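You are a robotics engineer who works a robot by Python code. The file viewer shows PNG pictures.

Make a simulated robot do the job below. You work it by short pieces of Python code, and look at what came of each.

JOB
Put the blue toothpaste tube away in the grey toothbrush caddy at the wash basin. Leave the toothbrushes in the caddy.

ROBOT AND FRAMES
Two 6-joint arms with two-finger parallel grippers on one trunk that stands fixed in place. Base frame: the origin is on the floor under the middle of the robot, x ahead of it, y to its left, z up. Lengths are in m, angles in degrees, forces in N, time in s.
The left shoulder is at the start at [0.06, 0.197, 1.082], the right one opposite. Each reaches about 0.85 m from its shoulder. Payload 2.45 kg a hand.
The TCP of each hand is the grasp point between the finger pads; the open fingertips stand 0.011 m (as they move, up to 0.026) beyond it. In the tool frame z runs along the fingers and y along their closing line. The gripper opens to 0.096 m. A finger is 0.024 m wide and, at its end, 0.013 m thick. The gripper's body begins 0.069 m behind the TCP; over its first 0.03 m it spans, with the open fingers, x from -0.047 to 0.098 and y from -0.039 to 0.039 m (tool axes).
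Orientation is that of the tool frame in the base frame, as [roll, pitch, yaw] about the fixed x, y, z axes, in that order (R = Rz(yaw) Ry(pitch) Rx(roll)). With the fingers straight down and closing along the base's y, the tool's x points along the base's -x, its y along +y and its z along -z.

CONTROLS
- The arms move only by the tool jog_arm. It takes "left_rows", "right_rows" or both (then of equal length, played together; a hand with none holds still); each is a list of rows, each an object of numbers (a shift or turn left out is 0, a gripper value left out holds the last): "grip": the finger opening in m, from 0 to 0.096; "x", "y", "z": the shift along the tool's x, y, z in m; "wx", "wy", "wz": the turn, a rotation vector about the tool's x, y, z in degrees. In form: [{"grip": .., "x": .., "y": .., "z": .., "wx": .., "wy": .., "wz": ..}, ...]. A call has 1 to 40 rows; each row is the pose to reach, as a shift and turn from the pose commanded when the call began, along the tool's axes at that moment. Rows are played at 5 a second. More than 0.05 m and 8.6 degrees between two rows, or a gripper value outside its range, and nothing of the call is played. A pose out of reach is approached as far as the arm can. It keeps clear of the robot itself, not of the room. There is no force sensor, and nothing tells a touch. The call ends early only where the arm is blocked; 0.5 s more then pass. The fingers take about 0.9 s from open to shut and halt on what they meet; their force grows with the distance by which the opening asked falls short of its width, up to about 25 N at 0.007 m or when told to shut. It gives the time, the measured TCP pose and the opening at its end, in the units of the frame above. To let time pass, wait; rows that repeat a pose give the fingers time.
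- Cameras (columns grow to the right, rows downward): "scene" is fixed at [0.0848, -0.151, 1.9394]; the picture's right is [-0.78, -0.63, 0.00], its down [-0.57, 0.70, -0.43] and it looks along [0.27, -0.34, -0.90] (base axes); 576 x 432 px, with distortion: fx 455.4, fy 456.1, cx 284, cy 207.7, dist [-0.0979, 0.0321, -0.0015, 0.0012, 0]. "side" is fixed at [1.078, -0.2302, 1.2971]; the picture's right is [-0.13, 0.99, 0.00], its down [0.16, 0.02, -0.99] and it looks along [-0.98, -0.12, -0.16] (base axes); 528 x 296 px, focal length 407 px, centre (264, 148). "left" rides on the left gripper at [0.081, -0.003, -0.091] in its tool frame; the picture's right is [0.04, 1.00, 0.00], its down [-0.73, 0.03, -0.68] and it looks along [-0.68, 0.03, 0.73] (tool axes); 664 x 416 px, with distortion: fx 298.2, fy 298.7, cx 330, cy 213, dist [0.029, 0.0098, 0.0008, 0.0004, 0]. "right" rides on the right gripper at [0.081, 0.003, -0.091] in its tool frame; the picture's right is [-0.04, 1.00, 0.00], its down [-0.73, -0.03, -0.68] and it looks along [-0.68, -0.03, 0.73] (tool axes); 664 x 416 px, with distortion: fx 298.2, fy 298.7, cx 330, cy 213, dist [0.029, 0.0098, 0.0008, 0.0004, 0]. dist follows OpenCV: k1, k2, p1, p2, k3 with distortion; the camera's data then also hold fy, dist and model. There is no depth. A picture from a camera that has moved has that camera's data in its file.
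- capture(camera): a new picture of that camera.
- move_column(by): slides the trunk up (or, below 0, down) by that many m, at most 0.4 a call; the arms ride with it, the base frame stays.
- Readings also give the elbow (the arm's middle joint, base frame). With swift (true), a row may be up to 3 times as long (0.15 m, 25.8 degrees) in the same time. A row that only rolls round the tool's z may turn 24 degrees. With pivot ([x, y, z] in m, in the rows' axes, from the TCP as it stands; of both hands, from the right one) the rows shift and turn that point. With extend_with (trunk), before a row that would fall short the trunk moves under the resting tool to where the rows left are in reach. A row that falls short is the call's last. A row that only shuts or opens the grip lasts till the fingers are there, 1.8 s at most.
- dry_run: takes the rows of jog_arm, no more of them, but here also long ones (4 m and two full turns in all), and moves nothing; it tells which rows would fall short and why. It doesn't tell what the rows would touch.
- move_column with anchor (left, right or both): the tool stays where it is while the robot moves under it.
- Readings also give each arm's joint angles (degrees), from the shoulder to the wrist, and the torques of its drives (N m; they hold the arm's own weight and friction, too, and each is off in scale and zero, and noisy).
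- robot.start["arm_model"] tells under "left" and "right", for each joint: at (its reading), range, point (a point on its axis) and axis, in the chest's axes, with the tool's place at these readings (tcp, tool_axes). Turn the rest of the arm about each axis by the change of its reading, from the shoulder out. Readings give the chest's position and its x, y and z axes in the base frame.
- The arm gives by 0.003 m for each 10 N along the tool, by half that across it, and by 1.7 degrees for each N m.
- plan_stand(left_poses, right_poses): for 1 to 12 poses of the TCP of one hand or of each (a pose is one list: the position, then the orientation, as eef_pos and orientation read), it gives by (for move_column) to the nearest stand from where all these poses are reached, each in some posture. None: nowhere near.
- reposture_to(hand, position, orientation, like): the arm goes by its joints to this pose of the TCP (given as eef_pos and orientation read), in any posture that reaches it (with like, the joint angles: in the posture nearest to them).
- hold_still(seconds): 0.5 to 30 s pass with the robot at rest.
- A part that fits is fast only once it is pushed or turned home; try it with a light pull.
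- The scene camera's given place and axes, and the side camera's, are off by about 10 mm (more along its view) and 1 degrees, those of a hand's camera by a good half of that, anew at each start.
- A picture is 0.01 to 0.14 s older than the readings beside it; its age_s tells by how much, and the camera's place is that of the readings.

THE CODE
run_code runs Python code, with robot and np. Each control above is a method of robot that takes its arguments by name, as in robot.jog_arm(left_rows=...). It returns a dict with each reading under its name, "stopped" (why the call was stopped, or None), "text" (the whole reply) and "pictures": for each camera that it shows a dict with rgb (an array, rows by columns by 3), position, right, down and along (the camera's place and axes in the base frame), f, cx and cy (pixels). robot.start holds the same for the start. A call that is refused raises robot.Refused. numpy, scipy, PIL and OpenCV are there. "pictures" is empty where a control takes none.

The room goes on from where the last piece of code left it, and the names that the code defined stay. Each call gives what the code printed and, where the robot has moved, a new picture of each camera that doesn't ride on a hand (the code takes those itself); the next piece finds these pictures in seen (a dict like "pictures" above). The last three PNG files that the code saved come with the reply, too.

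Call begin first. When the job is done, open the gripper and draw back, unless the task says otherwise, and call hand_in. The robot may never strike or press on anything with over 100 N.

Request:
begin()

```text
The code runs in /workdir/runs/start0.
clock: 0.0
left_eef_pos: [0.4351, -0.0606, 1.2346]
left_orientation: [-179.9, 0.0, 179.9]
left_finger_gap: 0.096
left_joint angles: [-44.7, 39.5, 0.0, 51.5, -14.4, 102.9, 43.1]
left_joint torques: [-4.36, -14.76, -0.38, -5.93, 0.05, 0.17, 0.09]
left_elbow: [0.2315, 0.1201, 1.3614]
right_eef_pos: [0.2942, -0.4106, 1.2888]
right_orientation: [180.0, 0.0, 179.9]
right_finger_gap: 0.0961
right_joint angles: [12.8, -7.7, 0.0, 75.5, -20.4, 106.6, -19.6]
right_joint torques: [-1.25, -5.49, -0.43, -5.39, -0.1, -0.04, 0.04]
right_elbow: [0.0508, -0.3119, 1.3978]
trunk travel left (down, up): [-0.557, 0.033]
chest position: [0.0007, 0.0008, 1.0791]
chest axes: [[1.0, -0.0004, -0.0004], [0.0004, 1.0, 0.0], [0.0004, 0.0, 1.0]]
at 0 s; pictures: scene, side
```

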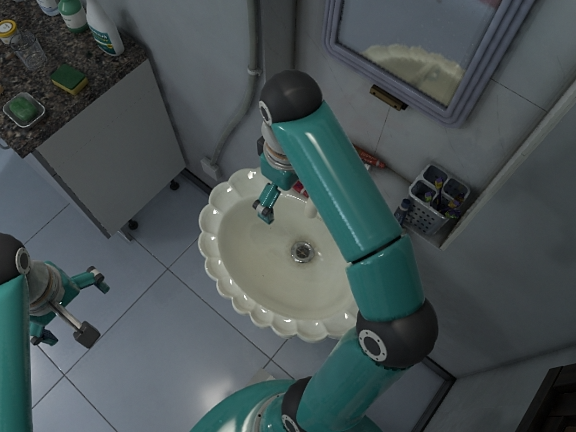

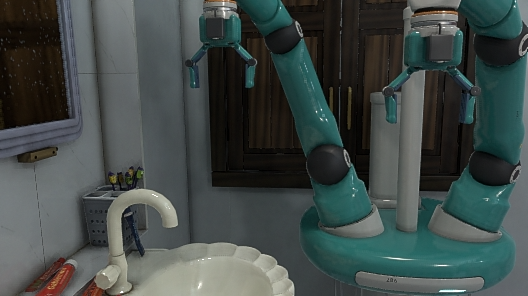

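```python
from PIL import Image
import cv2, json
print({k:(v if k not in('pictures','text') else None) for k,v in robot.start.items()})
def save(p,name,s=2,crop=None):
    im=Image.fromarray(p['rgb'])
    if crop: im=im.crop(crop)
    im=im.resize((int(im.width*s),int(im.height*s)),Image.LANCZOS); im.save(name)
r=robot.capture(camera='right'); pr=r['pictures']['right']; save(pr,'r.png',2)
print({k:v for k,v in pr.items() if k!='rgb'})
save(robot.start['pictures']['scene'],'s.png',5,(270,110,500,280))
save(robot.start['pictures']['side'],'d.png',5,(0,140,260,296))
```

```text
{'stopped': None, 'text': None, 'clock': 0.0, 'left_eef_pos': [0.4351, -0.0606, 1.2346], 'left_orientation': [-179.9, 0.0, 179.9], 'left_finger_gap': 0.096, 'left_joint angles': [-44.7, 39.5, 0.0, 51.5, -14.4, 102.9, 43.1], 'left_joint torques': [-4.36, -14.76, -0.38, -5.93, 0.05, 0.17, 0.09], 'left_elbow': [0.2315, 0.1201, 1.3614], 'right_eef_pos': [0.2942, -0.4106, 1.2888], 'right_orientation': [180.0, 0.0, 179.9], 'right_finger_gap': 0.0961, 'right_joint angles': [12.8, -7.7, 0.0, 75.5, -20.4, 106.6, -19.6], 'right_joint torques': [-1.25, -5.49, -0.43, -5.39, -0.1, -0.04, 0.04], 'right_elbow': [0.0508, -0.3119, 1.3978], 'trunk travel left (down, up)': [-0.557, 0.033], 'chest position': [0.0007, 0.0008, 1.0791], 'chest axes': [[1.0, -0.0004, -0.0004], [0.0004, 1.0, 0.0], [0.0004, 0.0, 1.0]], 'pictures': None, 'arm_model': {'left': {'at': [-44.68, 39.48, 0.0, 51.52, -14.45, 102.91, 43.08], 'range': [[-129.0, 129.0], [-84.0, 118.0], [0.0, 0.0], [2.0, 147.0], [-164.0, 164.0], [-115.0, 115.0], [-172.0, 172.0]], 'point': [[0.0596, 0.143, -0.147], [0.0596, 0.1972, 0.0015], [0.1049, 0.1816, 0.0897], [0.2303, 0.1194, 0.2811], [0.2956, 0.0703, 0.3351], [0.4334, -0.0589, 0.3787], [0.4335, -0.059, 0.3087]],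 'axis': [[-0.0004, 0.3429, 0.9394], [0.7033, 0.6679, -0.2435], [0.0, 0.0, 0.0], [0.7033, 0.6679, -0.2435], [-0.7108, 0.6664, -0.225], [0.6841, 0.7294, -0.0004], [-0.0009, 0.0015, 1.0]], 'slides': [False, False, False, False, False, False, False], 'tcp': [0.4336, -0.0592, 0.1571], 'tool_axes': [[-1.0, 0.0015, -0.0009], [0.0015, 1.0, -0.0015], [0.0009, -0.0015, -1.0]]}, 'right': {'at': [12.75, -7.72, 0.0, 75.49, -20.4, 106.59, -19.57], 'range': [[-129.0, 129.0], [-84.0, 118.0], [0.0, 0.0], [2.0, 147.0], [-164.0, 164.0], [-115.0, 115.0], [-172.0, 172.0]], 'point': [[0.0596, -0.1429, -0.147], [0.0596, -0.1972, 0.0015], [0.0464, -0.2285, 0.096], [0.0498, -0.3105, 0.3184], [0.1191, -0.3483, 0.3763], [0.2942, -0.4107, 0.4318], [0.2942, -0.4107, 0.3618]], 'axis': [[0.0004, 0.3429, -0.9394], [0.2206, 0.9162, 0.3345], [0.0, 0.0, 0.0], [0.2206, 0.9162, 0.3345], [0.9027, -0.3217, 0.2858], [0.3356, 0.942, 0.0005], [0.0005, 0.0003, -1.0]], 'slides': [False, False, False, False, False, False, False], 'tcp': [0.2943, -0.4107, 0.2102], 'tool_axes': [[-1.0, 0.0007, -0.0005], [0.0007, 1.0, 0.0003], [0.0005, 0.0003, -1.0]]}}}
{'position': array([ 0.2145, -0.4079,  1.3797]), 'right': array([ 4.130e-02,  9.992e-01, -3.000e-04]), 'down': array([ 0.7344, -0.0301,  0.678 ]), 'along': array([ 0.6775, -0.0282, -0.735 ]), 'f': 298.2, 'cx': 330.0, 'cy': 213.0, 'fy': 298.7, 'dist': array([0.029 , 0.0098, 0.0008, 0.0004, 0.    ]), 'model': 'radial', 'age_s': 0.03}
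at 0 s; pictures: r.png, s.png, d.png
```

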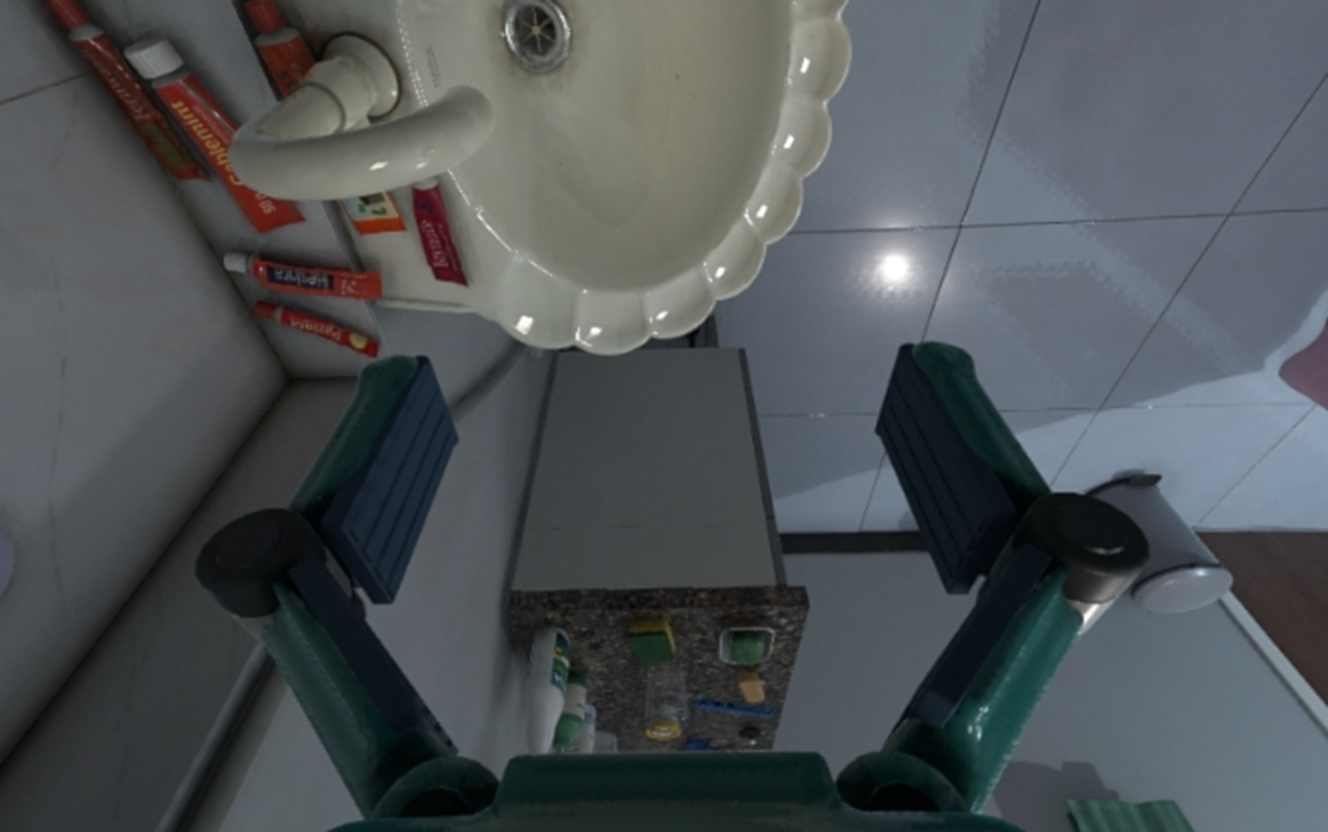

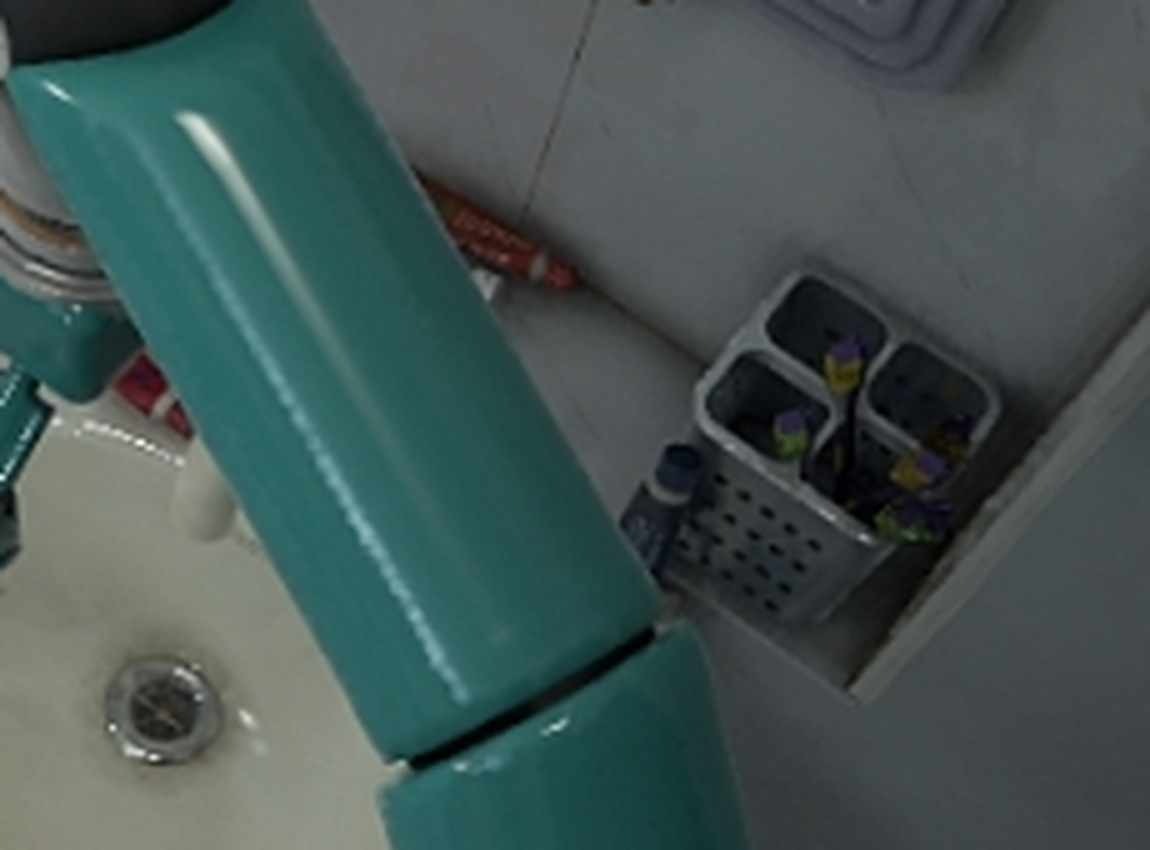

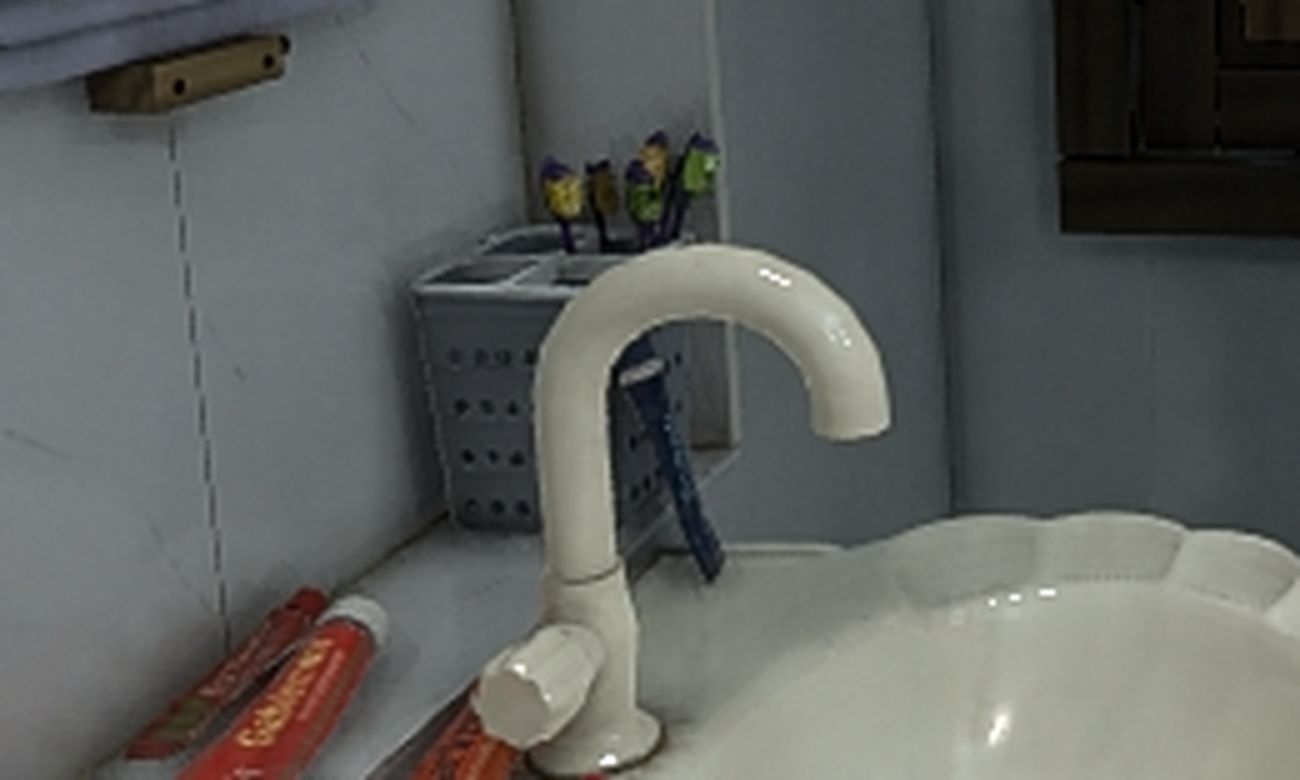

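```python
from scipy.spatial.transform import Rotation as Rot
np.set_printoptions(precision=4,suppress=True)
def KD(p):
    K=np.array([[p['f'],0,p['cx']],[0,p.get('fy',p['f']),p['cy']],[0,0,1.]]); D=np.array(p.get('dist',np.zeros(5)),float); return K,D
def Rc(p):
    M=np.array([p['right'],p['down'],p['along']],float).T
    u,s,vt=np.linalg.svd(M); return u@vt
def ray(p,uv):
    K,D=KD(p); n=cv2.undistortPoints(np.array([[uv]],float),K,D)[0,0]
    d=Rc(p)@np.array([n[0],n[1],1]); return np.array(p['position'],float),d/np.linalg.norm(d)
def proj(p,X):
    K,D=KD(p); X=np.atleast_2d(X).astype(float); Xc=(X-np.array(p['position']))@Rc(p)
    return cv2.projectPoints(Xc,np.zeros(3),np.zeros(3),K,D)[0][:,0]
def tri(*obs):
    A=np.zeros((3,3));b=np.zeros(3);rs=[ray(p,uv) for p,uv in obs]
    for o,d in rs:
        M=np.eye(3)-np.outer(d,d);A+=M;b+=M@o
    X=np.linalg.solve(A,b)
    return X,[round(float(np.linalg.norm(np.cross(X-o,d))),4) for o,d in rs]
def onz(p,uv,z):
    o,d=ray(p,uv); return o+d*(z-o[2])/d[2]
S0=robot.start['pictures']['scene'];D0=robot.start['pictures']['side']
print({k:v for k,v in S0.items() if k!='rgb'})
s=lambda u,v:(S0,(270+u/5-.4,110+v/5-.4)); d=lambda u,v:(D0,(u/5-.4,140+v/5-.4))
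print('caddy back-left',tri(s(810,270),d(415,290)))
print('cap',tri(s(682,460),d(635,345)))
print('red cap',tri(s(570,278),d(315,598)))
print('spout',tri(s(205,520),d(850,430)))
print('green brush',tri(s(793,430),d(643,180)))
print('yellow brush',tri(s(845,355),d(560,180)))
print('corner ledge',tri(s(855,695),d(735,450)))
for uv in [(810,270),(700,395),(1000,410),(880,545)]: print(onz(*s(*uv),1.0))
r=robot.capture(camera='left'); save(r['pictures']['left'],'l.png',2)
```

```text
{'position': array([ 0.0848, -0.151 ,  1.9394]), 'right': array([-0.7759, -0.6309,  0.    ]), 'down': array([-0.5685,  0.6991, -0.4336]), 'along': array([ 0.2736, -0.3364, -0.9011]), 'f': 455.4, 'cx': 284.0, 'cy': 207.7, 'fy': 456.1, 'dist': array([-0.0979,  0.0321, -0.0015,  0.0012,  0.    ]), 'model': 'radial', 'age_s': 0.108}
caddy back-left (array([ 0.1643, -0.8044,  1.0145]), [0.0039, 0.0039])
cap (array([ 0.16  , -0.6934,  0.9892]), [0.0045, 0.0045])
red cap (array([ 0.2717, -0.7979,  0.9011]), [0.0046, 0.0046])
spout (array([ 0.3116, -0.524 ,  1.0065]), [0.0017, 0.0017])
green brush (array([ 0.1249, -0.6982,  1.0629]), [0.0009, 0.0009])
yellow brush (array([ 0.1257, -0.7438,  1.0626]), [0.0025, 0.0025])
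corner ledge (array([ 0.0306, -0.7   ,  0.8851]), [0.0025, 0.0025])
[ 0.167  -0.8193  1.    ]
[ 0.1722 -0.7266  1.    ]
[ 0.0562 -0.8109  1.    ]
[ 0.0656 -0.7133  1.    ]
at 0 s; pictures: l.png
```

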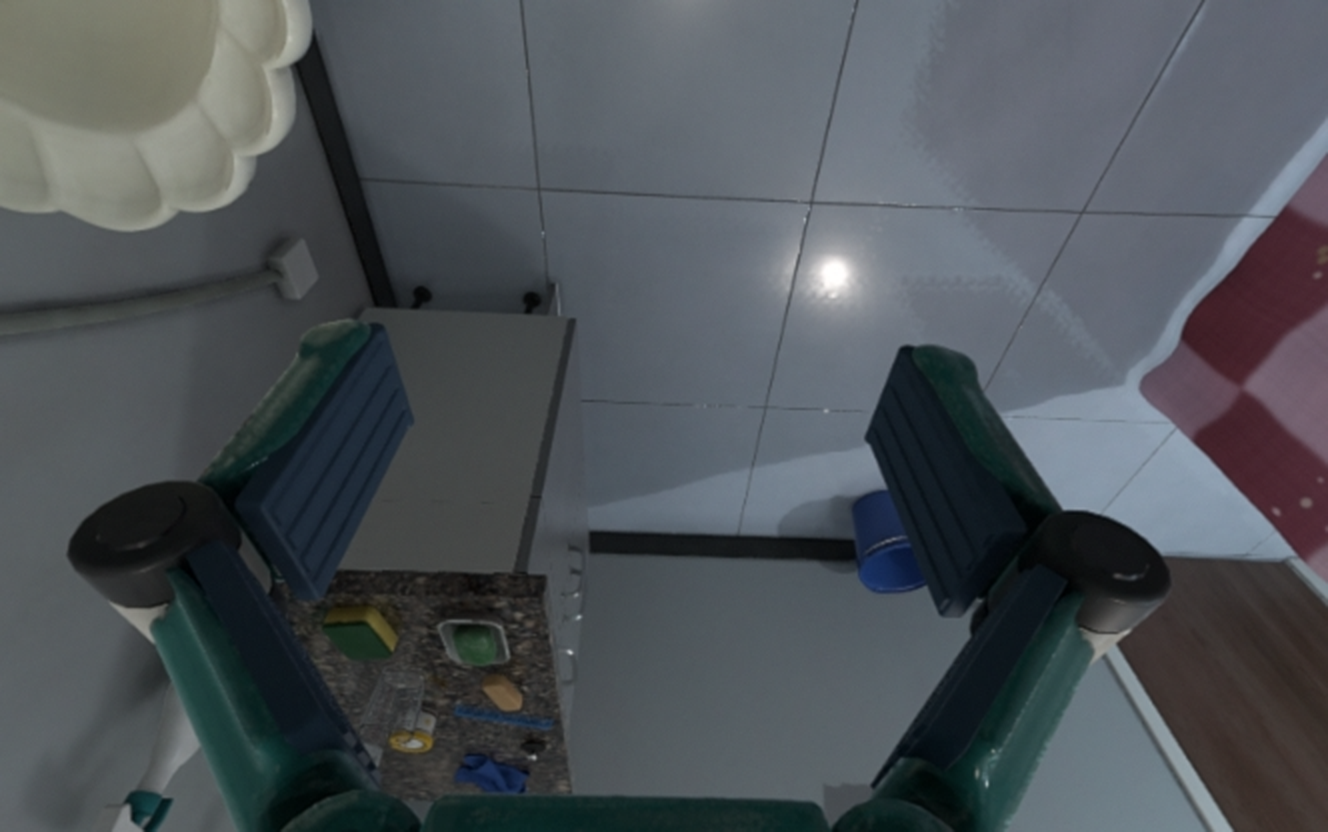

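```python
last=dict(robot.start)
def pose(h='right',r=None):
    r=r or last
    return np.array(r[h+'_eef_pos'],float),Rot.from_euler('xyz',r[h+'_orientation'],degrees=True)
def E(r,p,y): return Rot.from_euler('xyz',[r,p,y],degrees=True)
def rows_to(P,R,h='right',step=0.025,ang=6,grip=None,start=None):
    p0,R0=start or pose(h)
    dp=R0.inv().apply(np.array(P)-p0); rv=(R0.inv()*R).as_rotvec(degrees=True)
    n=max(1,int(np.ceil(max(np.linalg.norm(dp)/step,np.linalg.norm(rv)/ang))))
    rows=[]
    for i in range(1,n+1):
        t=i/n; row=dict(zip(['x','y','z','wx','wy','wz'],map(float,list(dp*t)+list(rv*t))))
        if grip is not None: row['grip']=grip
        rows.append(row)
    return rows
def show(r,h='right'):
    print('t',r.get('clock'),'stopped',r['stopped'],h,r[h+'_eef_pos'],r[h+'_orientation'],'gap',r[h+'_finger_gap'],'\n  q',r[h+'_joint angles'],'tq',r[h+'_joint torques'],'elbow',r[h+'_elbow'],'chest',r.get('chest position'))
def go(P,R=None,h='right',step=0.025,ang=6,grip=None,dry=False):
    global last
    R=R if R is not None else pose(h)[1]
    rows=rows_to(P,R,h,step,ang,grip)
    if dry:
        r=robot.dry_run(**{h+'_rows':rows}); print(r['text']); return r
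    r=robot.jog_arm(**{h+'_rows':rows}); last=r; show(r,h); return r
def cap(c='right'):
    return robot.capture(camera=c)['pictures'][c]
go([0.18,-0.52,1.22],E(180,0,90),dry=True)
```

```text
every row is in reach
at 0 s; pictures: scene, side
```

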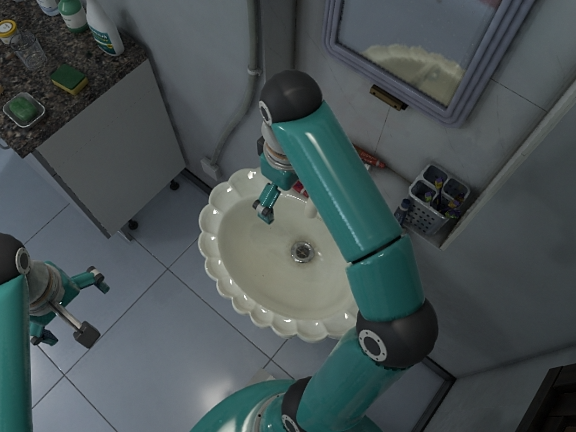

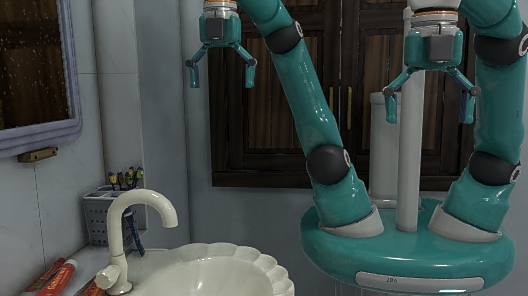

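```python
go([0.18,-0.52,1.22],E(180,0,90))
A=cap(); save(A,'r.png',2)
```

```text
t 3.6 stopped None right [0.1808, -0.5226, 1.2205] [-179.9, 0.3, 90.0] gap 0.0961 
  q [56.2, -13.7, 0.0, 86.8, -11.0, 89.9, 32.1] tq [0.23, -7.36, -0.17, -6.18, 0.0, -0.04, 0.03] elbow [0.0378, -0.2758, 1.4066] chest [0.0006, 0.001, 1.0791]
at 4 s; pictures: scene, side, r.png
```

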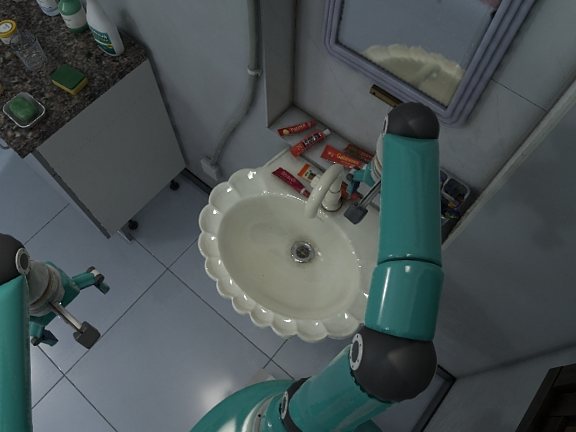

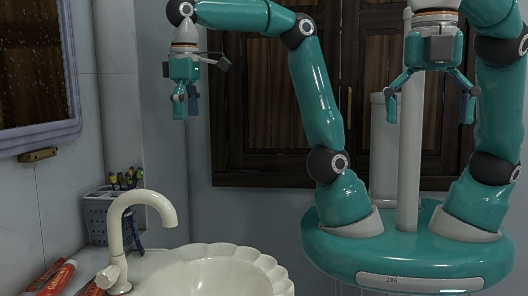

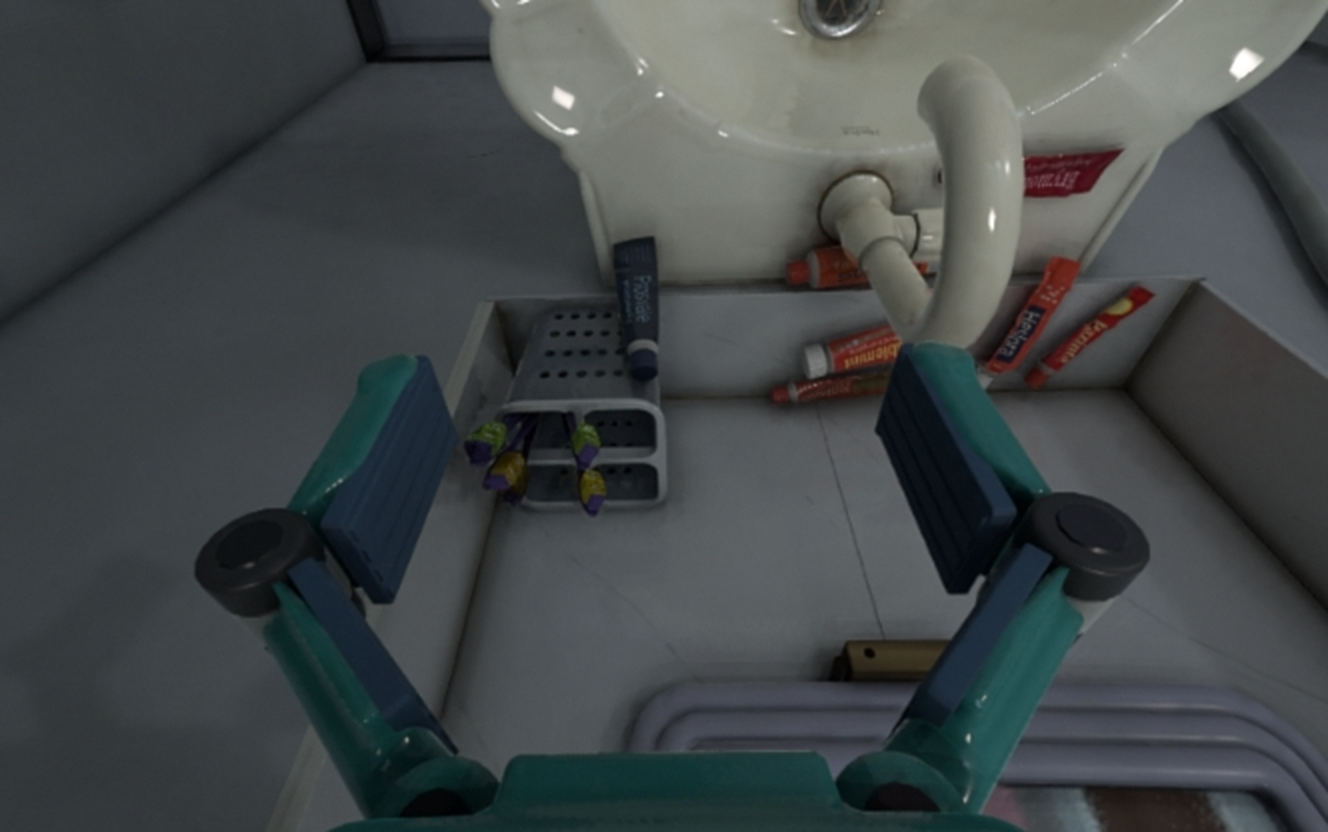

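```python
go([0.19,-0.60,1.14],E(180,0,90))
B=cap(); 
def savez(p,name,crop,s=5,gain=1.6):
    im=Image.fromarray(np.clip(p['rgb'].astype(float)*gain,0,255).astype(np.uint8)).crop(crop)
    im=im.resize((im.width*s,im.height*s),Image.BICUBIC); im.save(name)
save(B,'r.png',2)
savez(A,'a.png',(210,100,370,280),6)
```

```text
t 5.8 stopped None right [0.1912, -0.5988, 1.1388] [-179.9, -0.2, 89.9] gap 0.0961 
  q [64.9, -1.0, 0.0, 84.9, -8.5, 78.1, 25.5] tq [-0.96, -11.26, -0.36, -6.67, -0.19, 0.03, 0.09] elbow [0.0722, -0.3392, 1.3878] chest [0.0007, 0.0007, 1.0791]
at 6 s; pictures: scene, side, r.png, a.png
```

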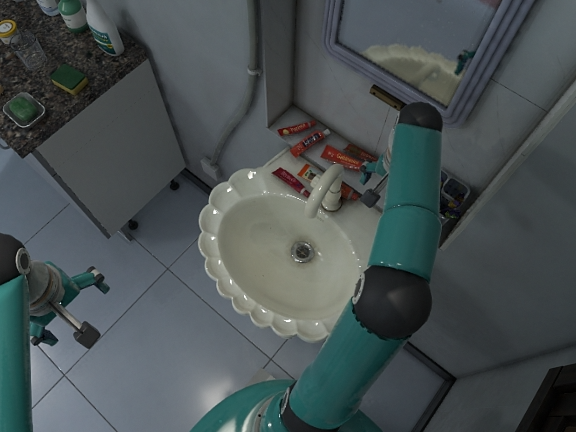

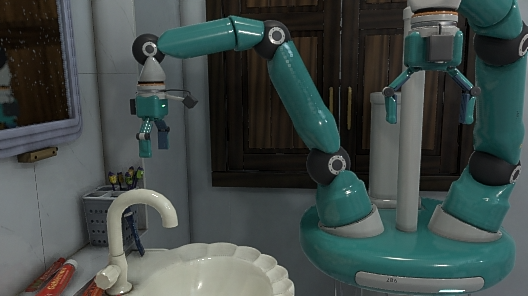

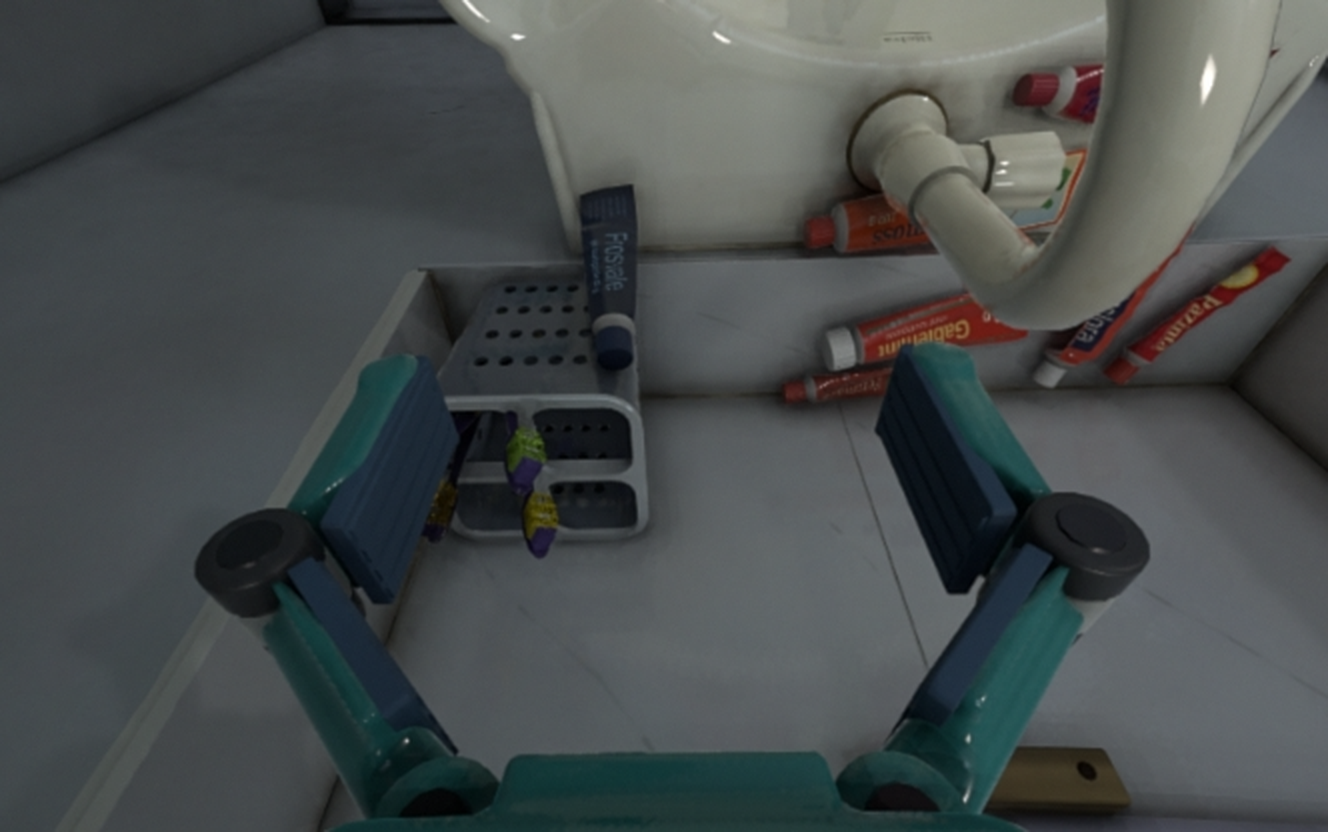

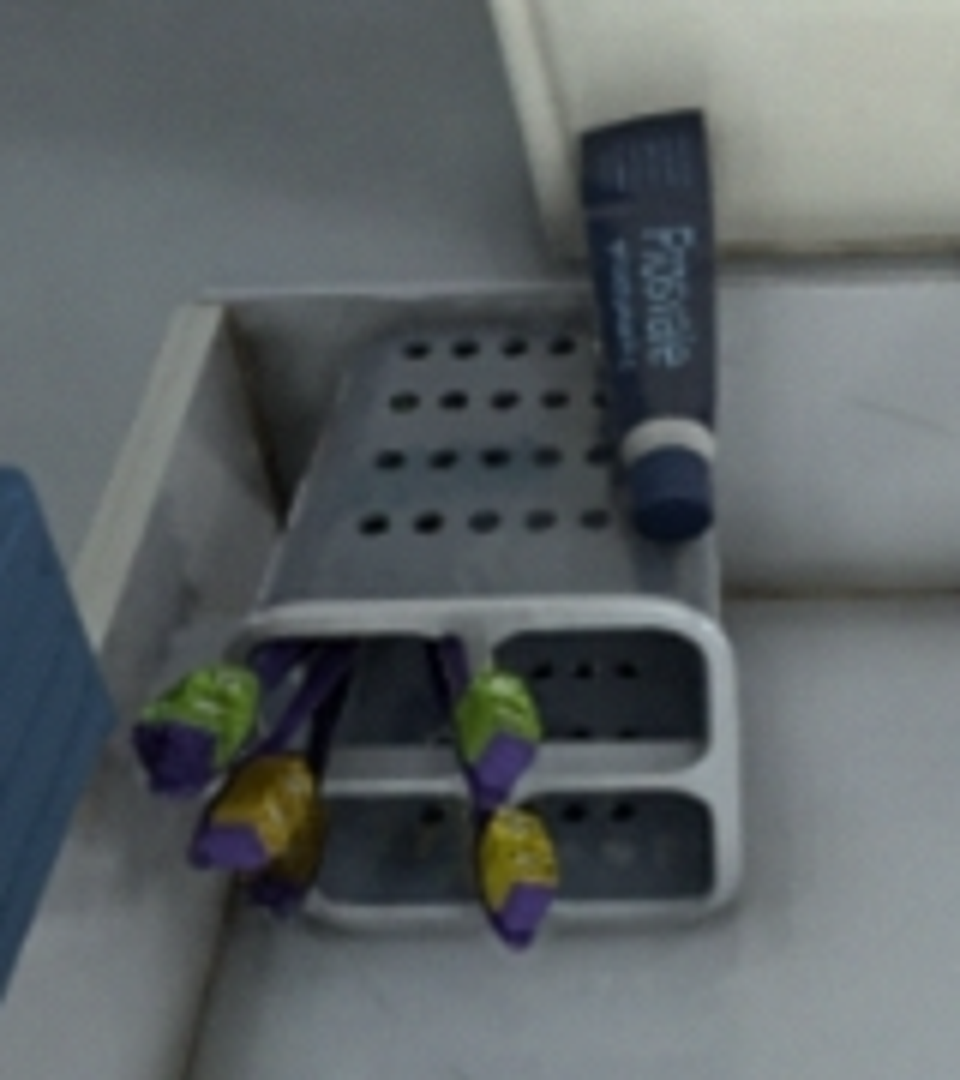

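```python
go([0.125,-0.60,1.14],E(180,0,90))
C=cap()
savez(B,'b.png',(200,80,360,290),5)
savez(C,'c.png',(260,80,420,290),5)
```

```text
t 6.8 stopped None right [0.1254, -0.5983, 1.1412] [179.8, -0.1, 90.0] gap 0.0961 
  q [77.3, -4.7, 0.0, 88.5, -4.1, 76.7, 12.9] tq [-0.6, -10.77, -0.51, -6.36, -0.12, -0.04, 0.1] elbow [0.0645, -0.3189, 1.3941] chest [0.0003, 0.001, 1.0791]
at 7 s; pictures: scene, side, b.png, c.png
```

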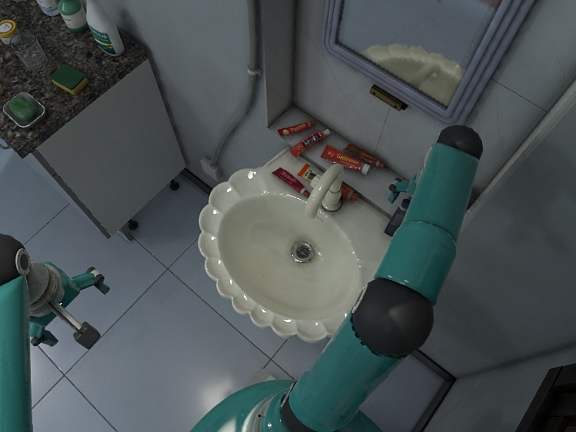

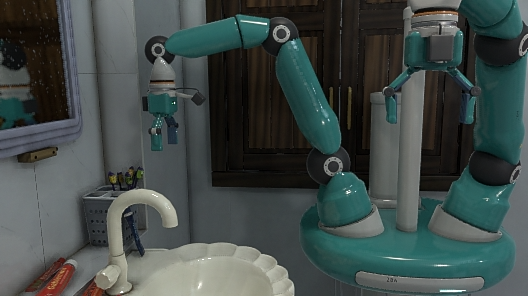

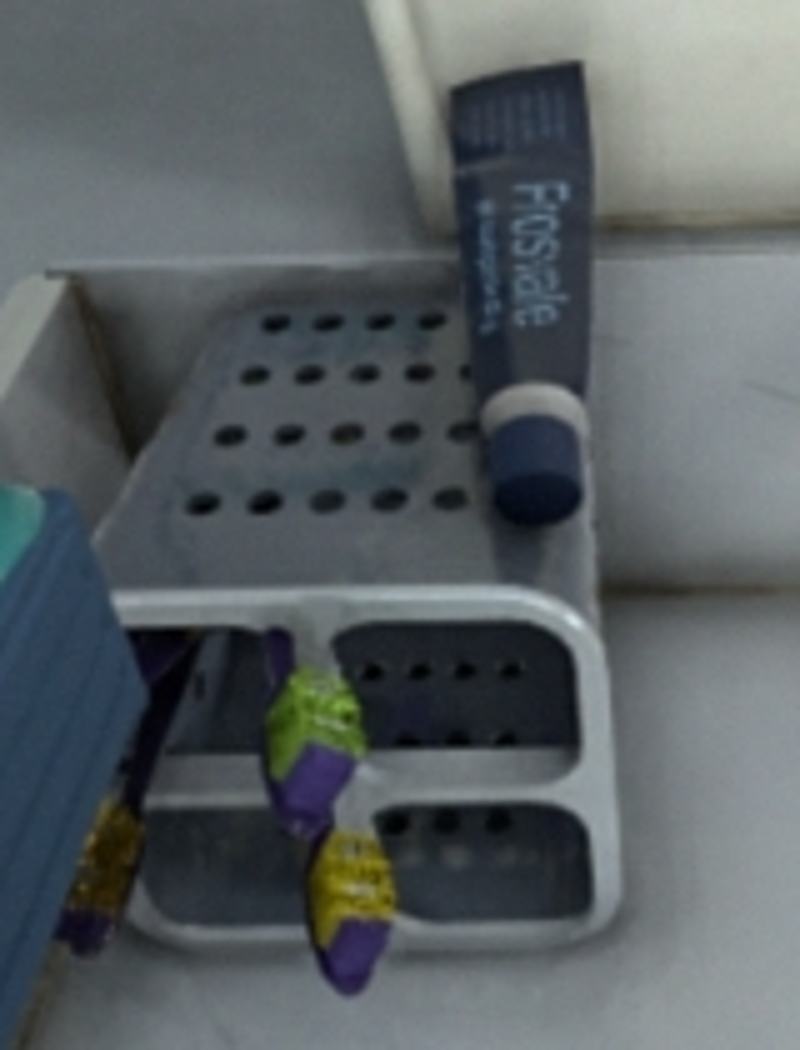

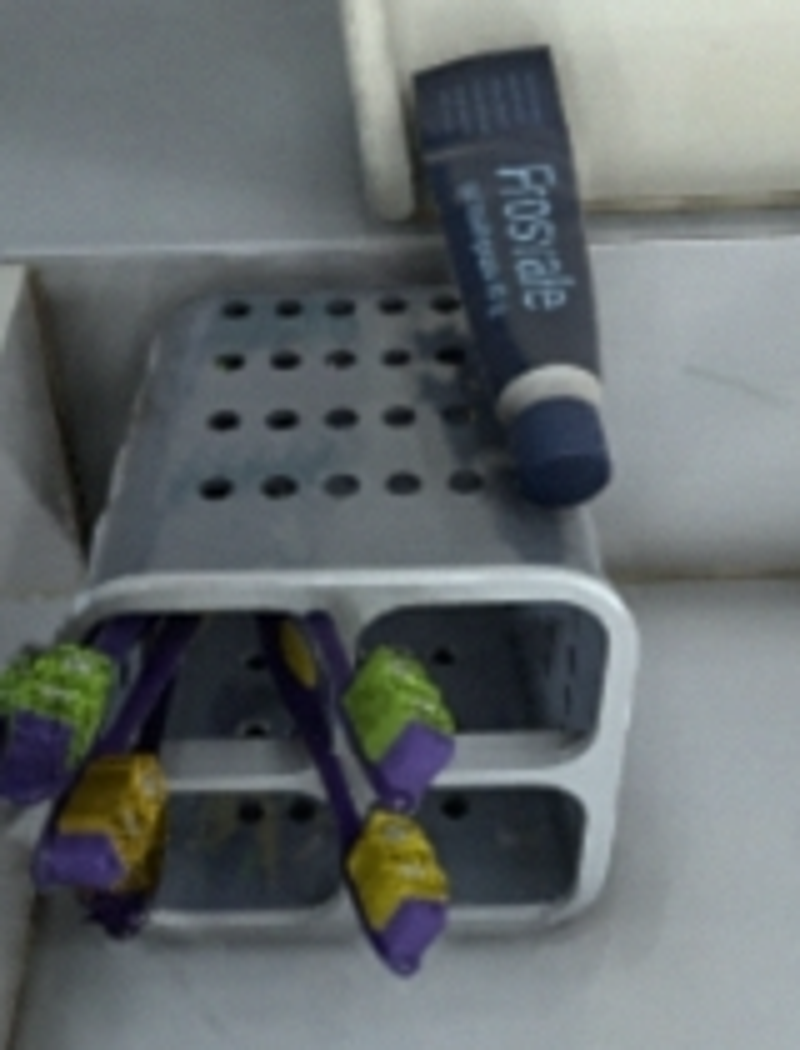

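```python
def mk(p,o,s): return lambda u,v:(p,(o[0]+(u+.5)/s-.5,o[1]+(v+.5)/s-.5))
a=mk(A,(210,100),6);b=mk(B,(200,80),5);c=mk(C,(260,80),5)
F={'captop':((672,515),(538,497),(565,477)),'crimpL':((582,133),(450,90),(415,73)),'crimpR':((701,110),(583,62),(549,46)),
'shoulder':((668,420),(533,384),(550,365)),'hole13':((484,521),(327,501),(341,484)),'hole41':((416,349),(275,323),(236,310)),
'hole11':((373,523),(202,503),(216,487)),'hole15':((595,518),(450,497),(465,481)),
'green':((490,800),(305,830),(400,805)),'yellow':((517,940),(348,988),(403,968)),
'rimFR':((712,612),(578,606),(610,588)),'rimBR':((728,905),(605,925),(590,912))}
for k,(u1,u2,u3) in F.items(): print(k,tri(a(*u1),b(*u2),c(*u3)), tri(b(*u2),c(*u3))[0])
for z in (1.005,1.015):
  print(z)
  for n,uv in dict(fl=(335,630),fr=(578,660),front=(460,621),right=(580,720),back=(480,801),outerfront=(460,588),backrim=(480,920),backopen0=(480,806)).items(): print(n,onz(*b(*uv),z))
```

```text
captop (array([ 0.1641, -0.6933,  0.9847]), [0.0013, 0.0011, 0.0003]) [ 0.1644 -0.6938  0.985 ]
crimpL (array([ 0.1387, -0.6604,  0.858 ]), [0.0009, 0.0009, 0.0004]) [ 0.1389 -0.659   0.8628]
crimpR (array([ 0.1716, -0.6556,  0.8568]), [0.0009, 0.0005, 0.0005]) [ 0.1719 -0.6552  0.8586]
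shoulder (array([ 0.163 , -0.6818,  0.9617]), [0.0004, 0.0005, 0.0003]) [ 0.1632 -0.6819  0.9618]
hole13 (array([ 0.1187, -0.6997,  0.9757]), [0.0008, 0.0007, 0.0003]) [ 0.119  -0.6996  0.9764]
hole41 (array([ 0.0919, -0.7033,  0.8941]), [0.001, 0.0006, 0.0005]) [ 0.0926 -0.7023  0.8969]
hole11 (array([ 0.0925, -0.6993,  0.9757]), [0.0009, 0.0007, 0.0003]) [ 0.0929 -0.699   0.9767]
hole15 (array([ 0.1448, -0.6999,  0.9756]), [0.0007, 0.0005, 0.0002]) [ 0.1449 -0.6998  0.9763]
green (array([ 0.1286, -0.7021,  1.0645]), [0.0012, 0.0014, 0.0004]) [ 0.1288 -0.7035  1.0639]
yellow (array([ 0.1287, -0.7449,  1.0659]), [0.001, 0.0012, 0.0002]) [ 0.1286 -0.7471  1.0649]
rimFR (array([ 0.1722, -0.7078,  1.0023]), [0.0011, 0.0009, 0.0003]) [ 0.1722 -0.708   1.0029]
rimBR (array([ 0.1727, -0.794 ,  1.0158]), [0.0004, 0.0004, 0.0001]) [ 0.1727 -0.7949  1.0153]
1.005
fl [ 0.1231 -0.7111  1.005 ]
fr [ 0.1714 -0.7211  1.005 ]
front [ 0.1485 -0.7097  1.005 ]
right [ 0.1706 -0.7383  1.005 ]
back [ 0.1464 -0.7628  1.005 ]
outerfront [ 0.1496 -0.7012  1.005 ]
backrim [ 0.1414 -0.8054  1.005 ]
backopen0 [ 0.1462 -0.7645  1.005 ]
1.015
fl [ 0.1263 -0.7025  1.015 ]
fr [ 0.1724 -0.712   1.015 ]
front [ 0.1506 -0.7012  1.015 ]
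right [ 0.1716 -0.7285  1.015 ]
back [ 0.1485 -0.7519  1.015 ]
outerfront [ 0.1516 -0.693   1.015 ]
backrim [ 0.1438 -0.7926  1.015 ]
backopen0 [ 0.1483 -0.7535  1.015 ]
at 7 s; pictures: none, as the robot has not moved
```

```python
def TR(tilt,psi):
    # tilt: wrist leans away from the wall; psi: hand swings round to the +x side
    return Rot.from_euler('z',-psi,degrees=True)*Rot.from_euler('x',-tilt,degrees=True)*E(180,0,90)
print(TR(30,0).as_matrix(),TR(30,90).as_matrix())
views=[]
def grab():
    r=robot.capture(camera='right'); p=r['pictures']['right']
    p=dict(p); 
    rr=r if 'right_eef_pos' in r else last
    p['tp'],p['tR']=pose('right',rr); views.append(p); return p
print(robot.capture(camera='right').keys())
grab()
for P,R in [([0.16,-0.60,1.10],TR(30,0)),([0.20,-0.64,1.15],TR(15,45)),([0.22,-0.69,1.14],TR(30,80))]:
    print(robot.dry_run(right_rows=rows_to(P,R))['text'])
# mirror
print(tri((A,(632/2,745/2)),(S0,(478,95))))
```

```text
[[ 0.     1.     0.   ]
 [ 0.866 -0.    -0.5  ]
 [-0.5    0.    -0.866]] [[ 0.866  0.    -0.5  ]
 [-0.    -1.    -0.   ]
 [-0.5    0.    -0.866]]
dict_keys(['stopped', 'text', 'taken', 'pictures'])
every row is in reach
every row is in reach
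every row is in reach
(array([ 0.1542, -0.9402,  1.1404]), [0.0111, 0.0111])
at 7 s; pictures: scene, side
```

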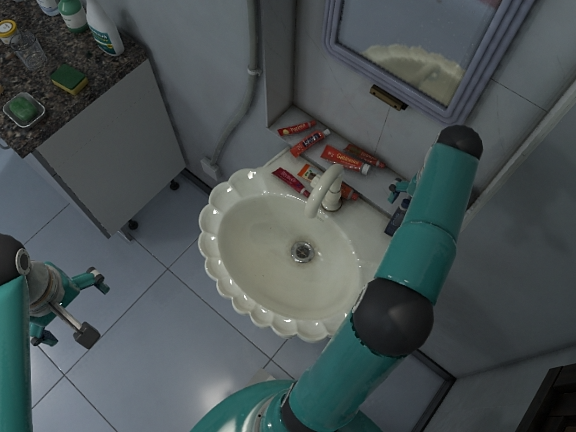

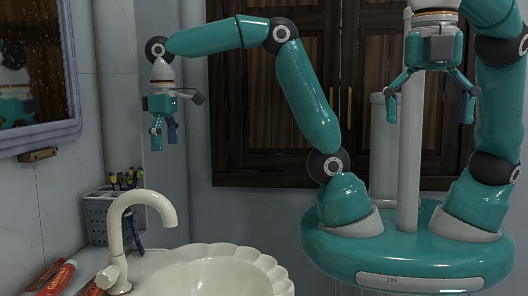

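```python
def look(P,R):
    global last
    go(P,R); last=robot.hold_still(seconds=0.5); return grab()
V1=look([0.14,-0.58,1.08],TR(20,0))
V2=look([0.16,-0.65,1.14],TR(0,0))
V3=look([0.21,-0.63,1.13],TR(10,35))
save(V1,'v1.png',2);save(V2,'v2.png',2);save(V3,'v3.png',2)
```

```text
t 8.1 stopped None right [0.1392, -0.5811, 1.0781] [179.9, 19.9, 90.1] gap 0.0961 
  q [70.2, -15.0, 0.0, 118.7, -19.9, 39.7, 31.0] tq [0.48, -8.39, -0.23, -6.48, -0.15, -0.45, 0.02] elbow [0.0393, -0.267, 1.4103] chest [0.0007, 0.0008, 1.0791]
t 9.9 stopped None right [0.1598, -0.6474, 1.1426] [-180.0, 0.1, 90.2] gap 0.0961 
  q [72.9, 5.7, 0.0, 73.1, -5.9, 81.9, 16.8] tq [-0.89, -12.89, -0.08, -6.58, -0.03, -0.04, 0.02] elbow [0.0797, -0.3734, 1.3698] chest [0.0005, 0.0013, 1.0791]
t 12.1 stopped None right [0.2084, -0.6313, 1.1335] [-179.7, 9.9, 54.8] gap 0.0961 
  q [59.3, 2.8, 0.0, 82.1, -19.8, 74.3, 68.9] tq [-0.61, -12.04, -0.25, -6.93, -0.2, -0.12, 0.02] elbow [0.0852, -0.3529, 1.3808] chest [0.0008, 0.0006, 1.0791]
at 13 s; pictures: scene, side, v1.png, v2.png, v3.png
```

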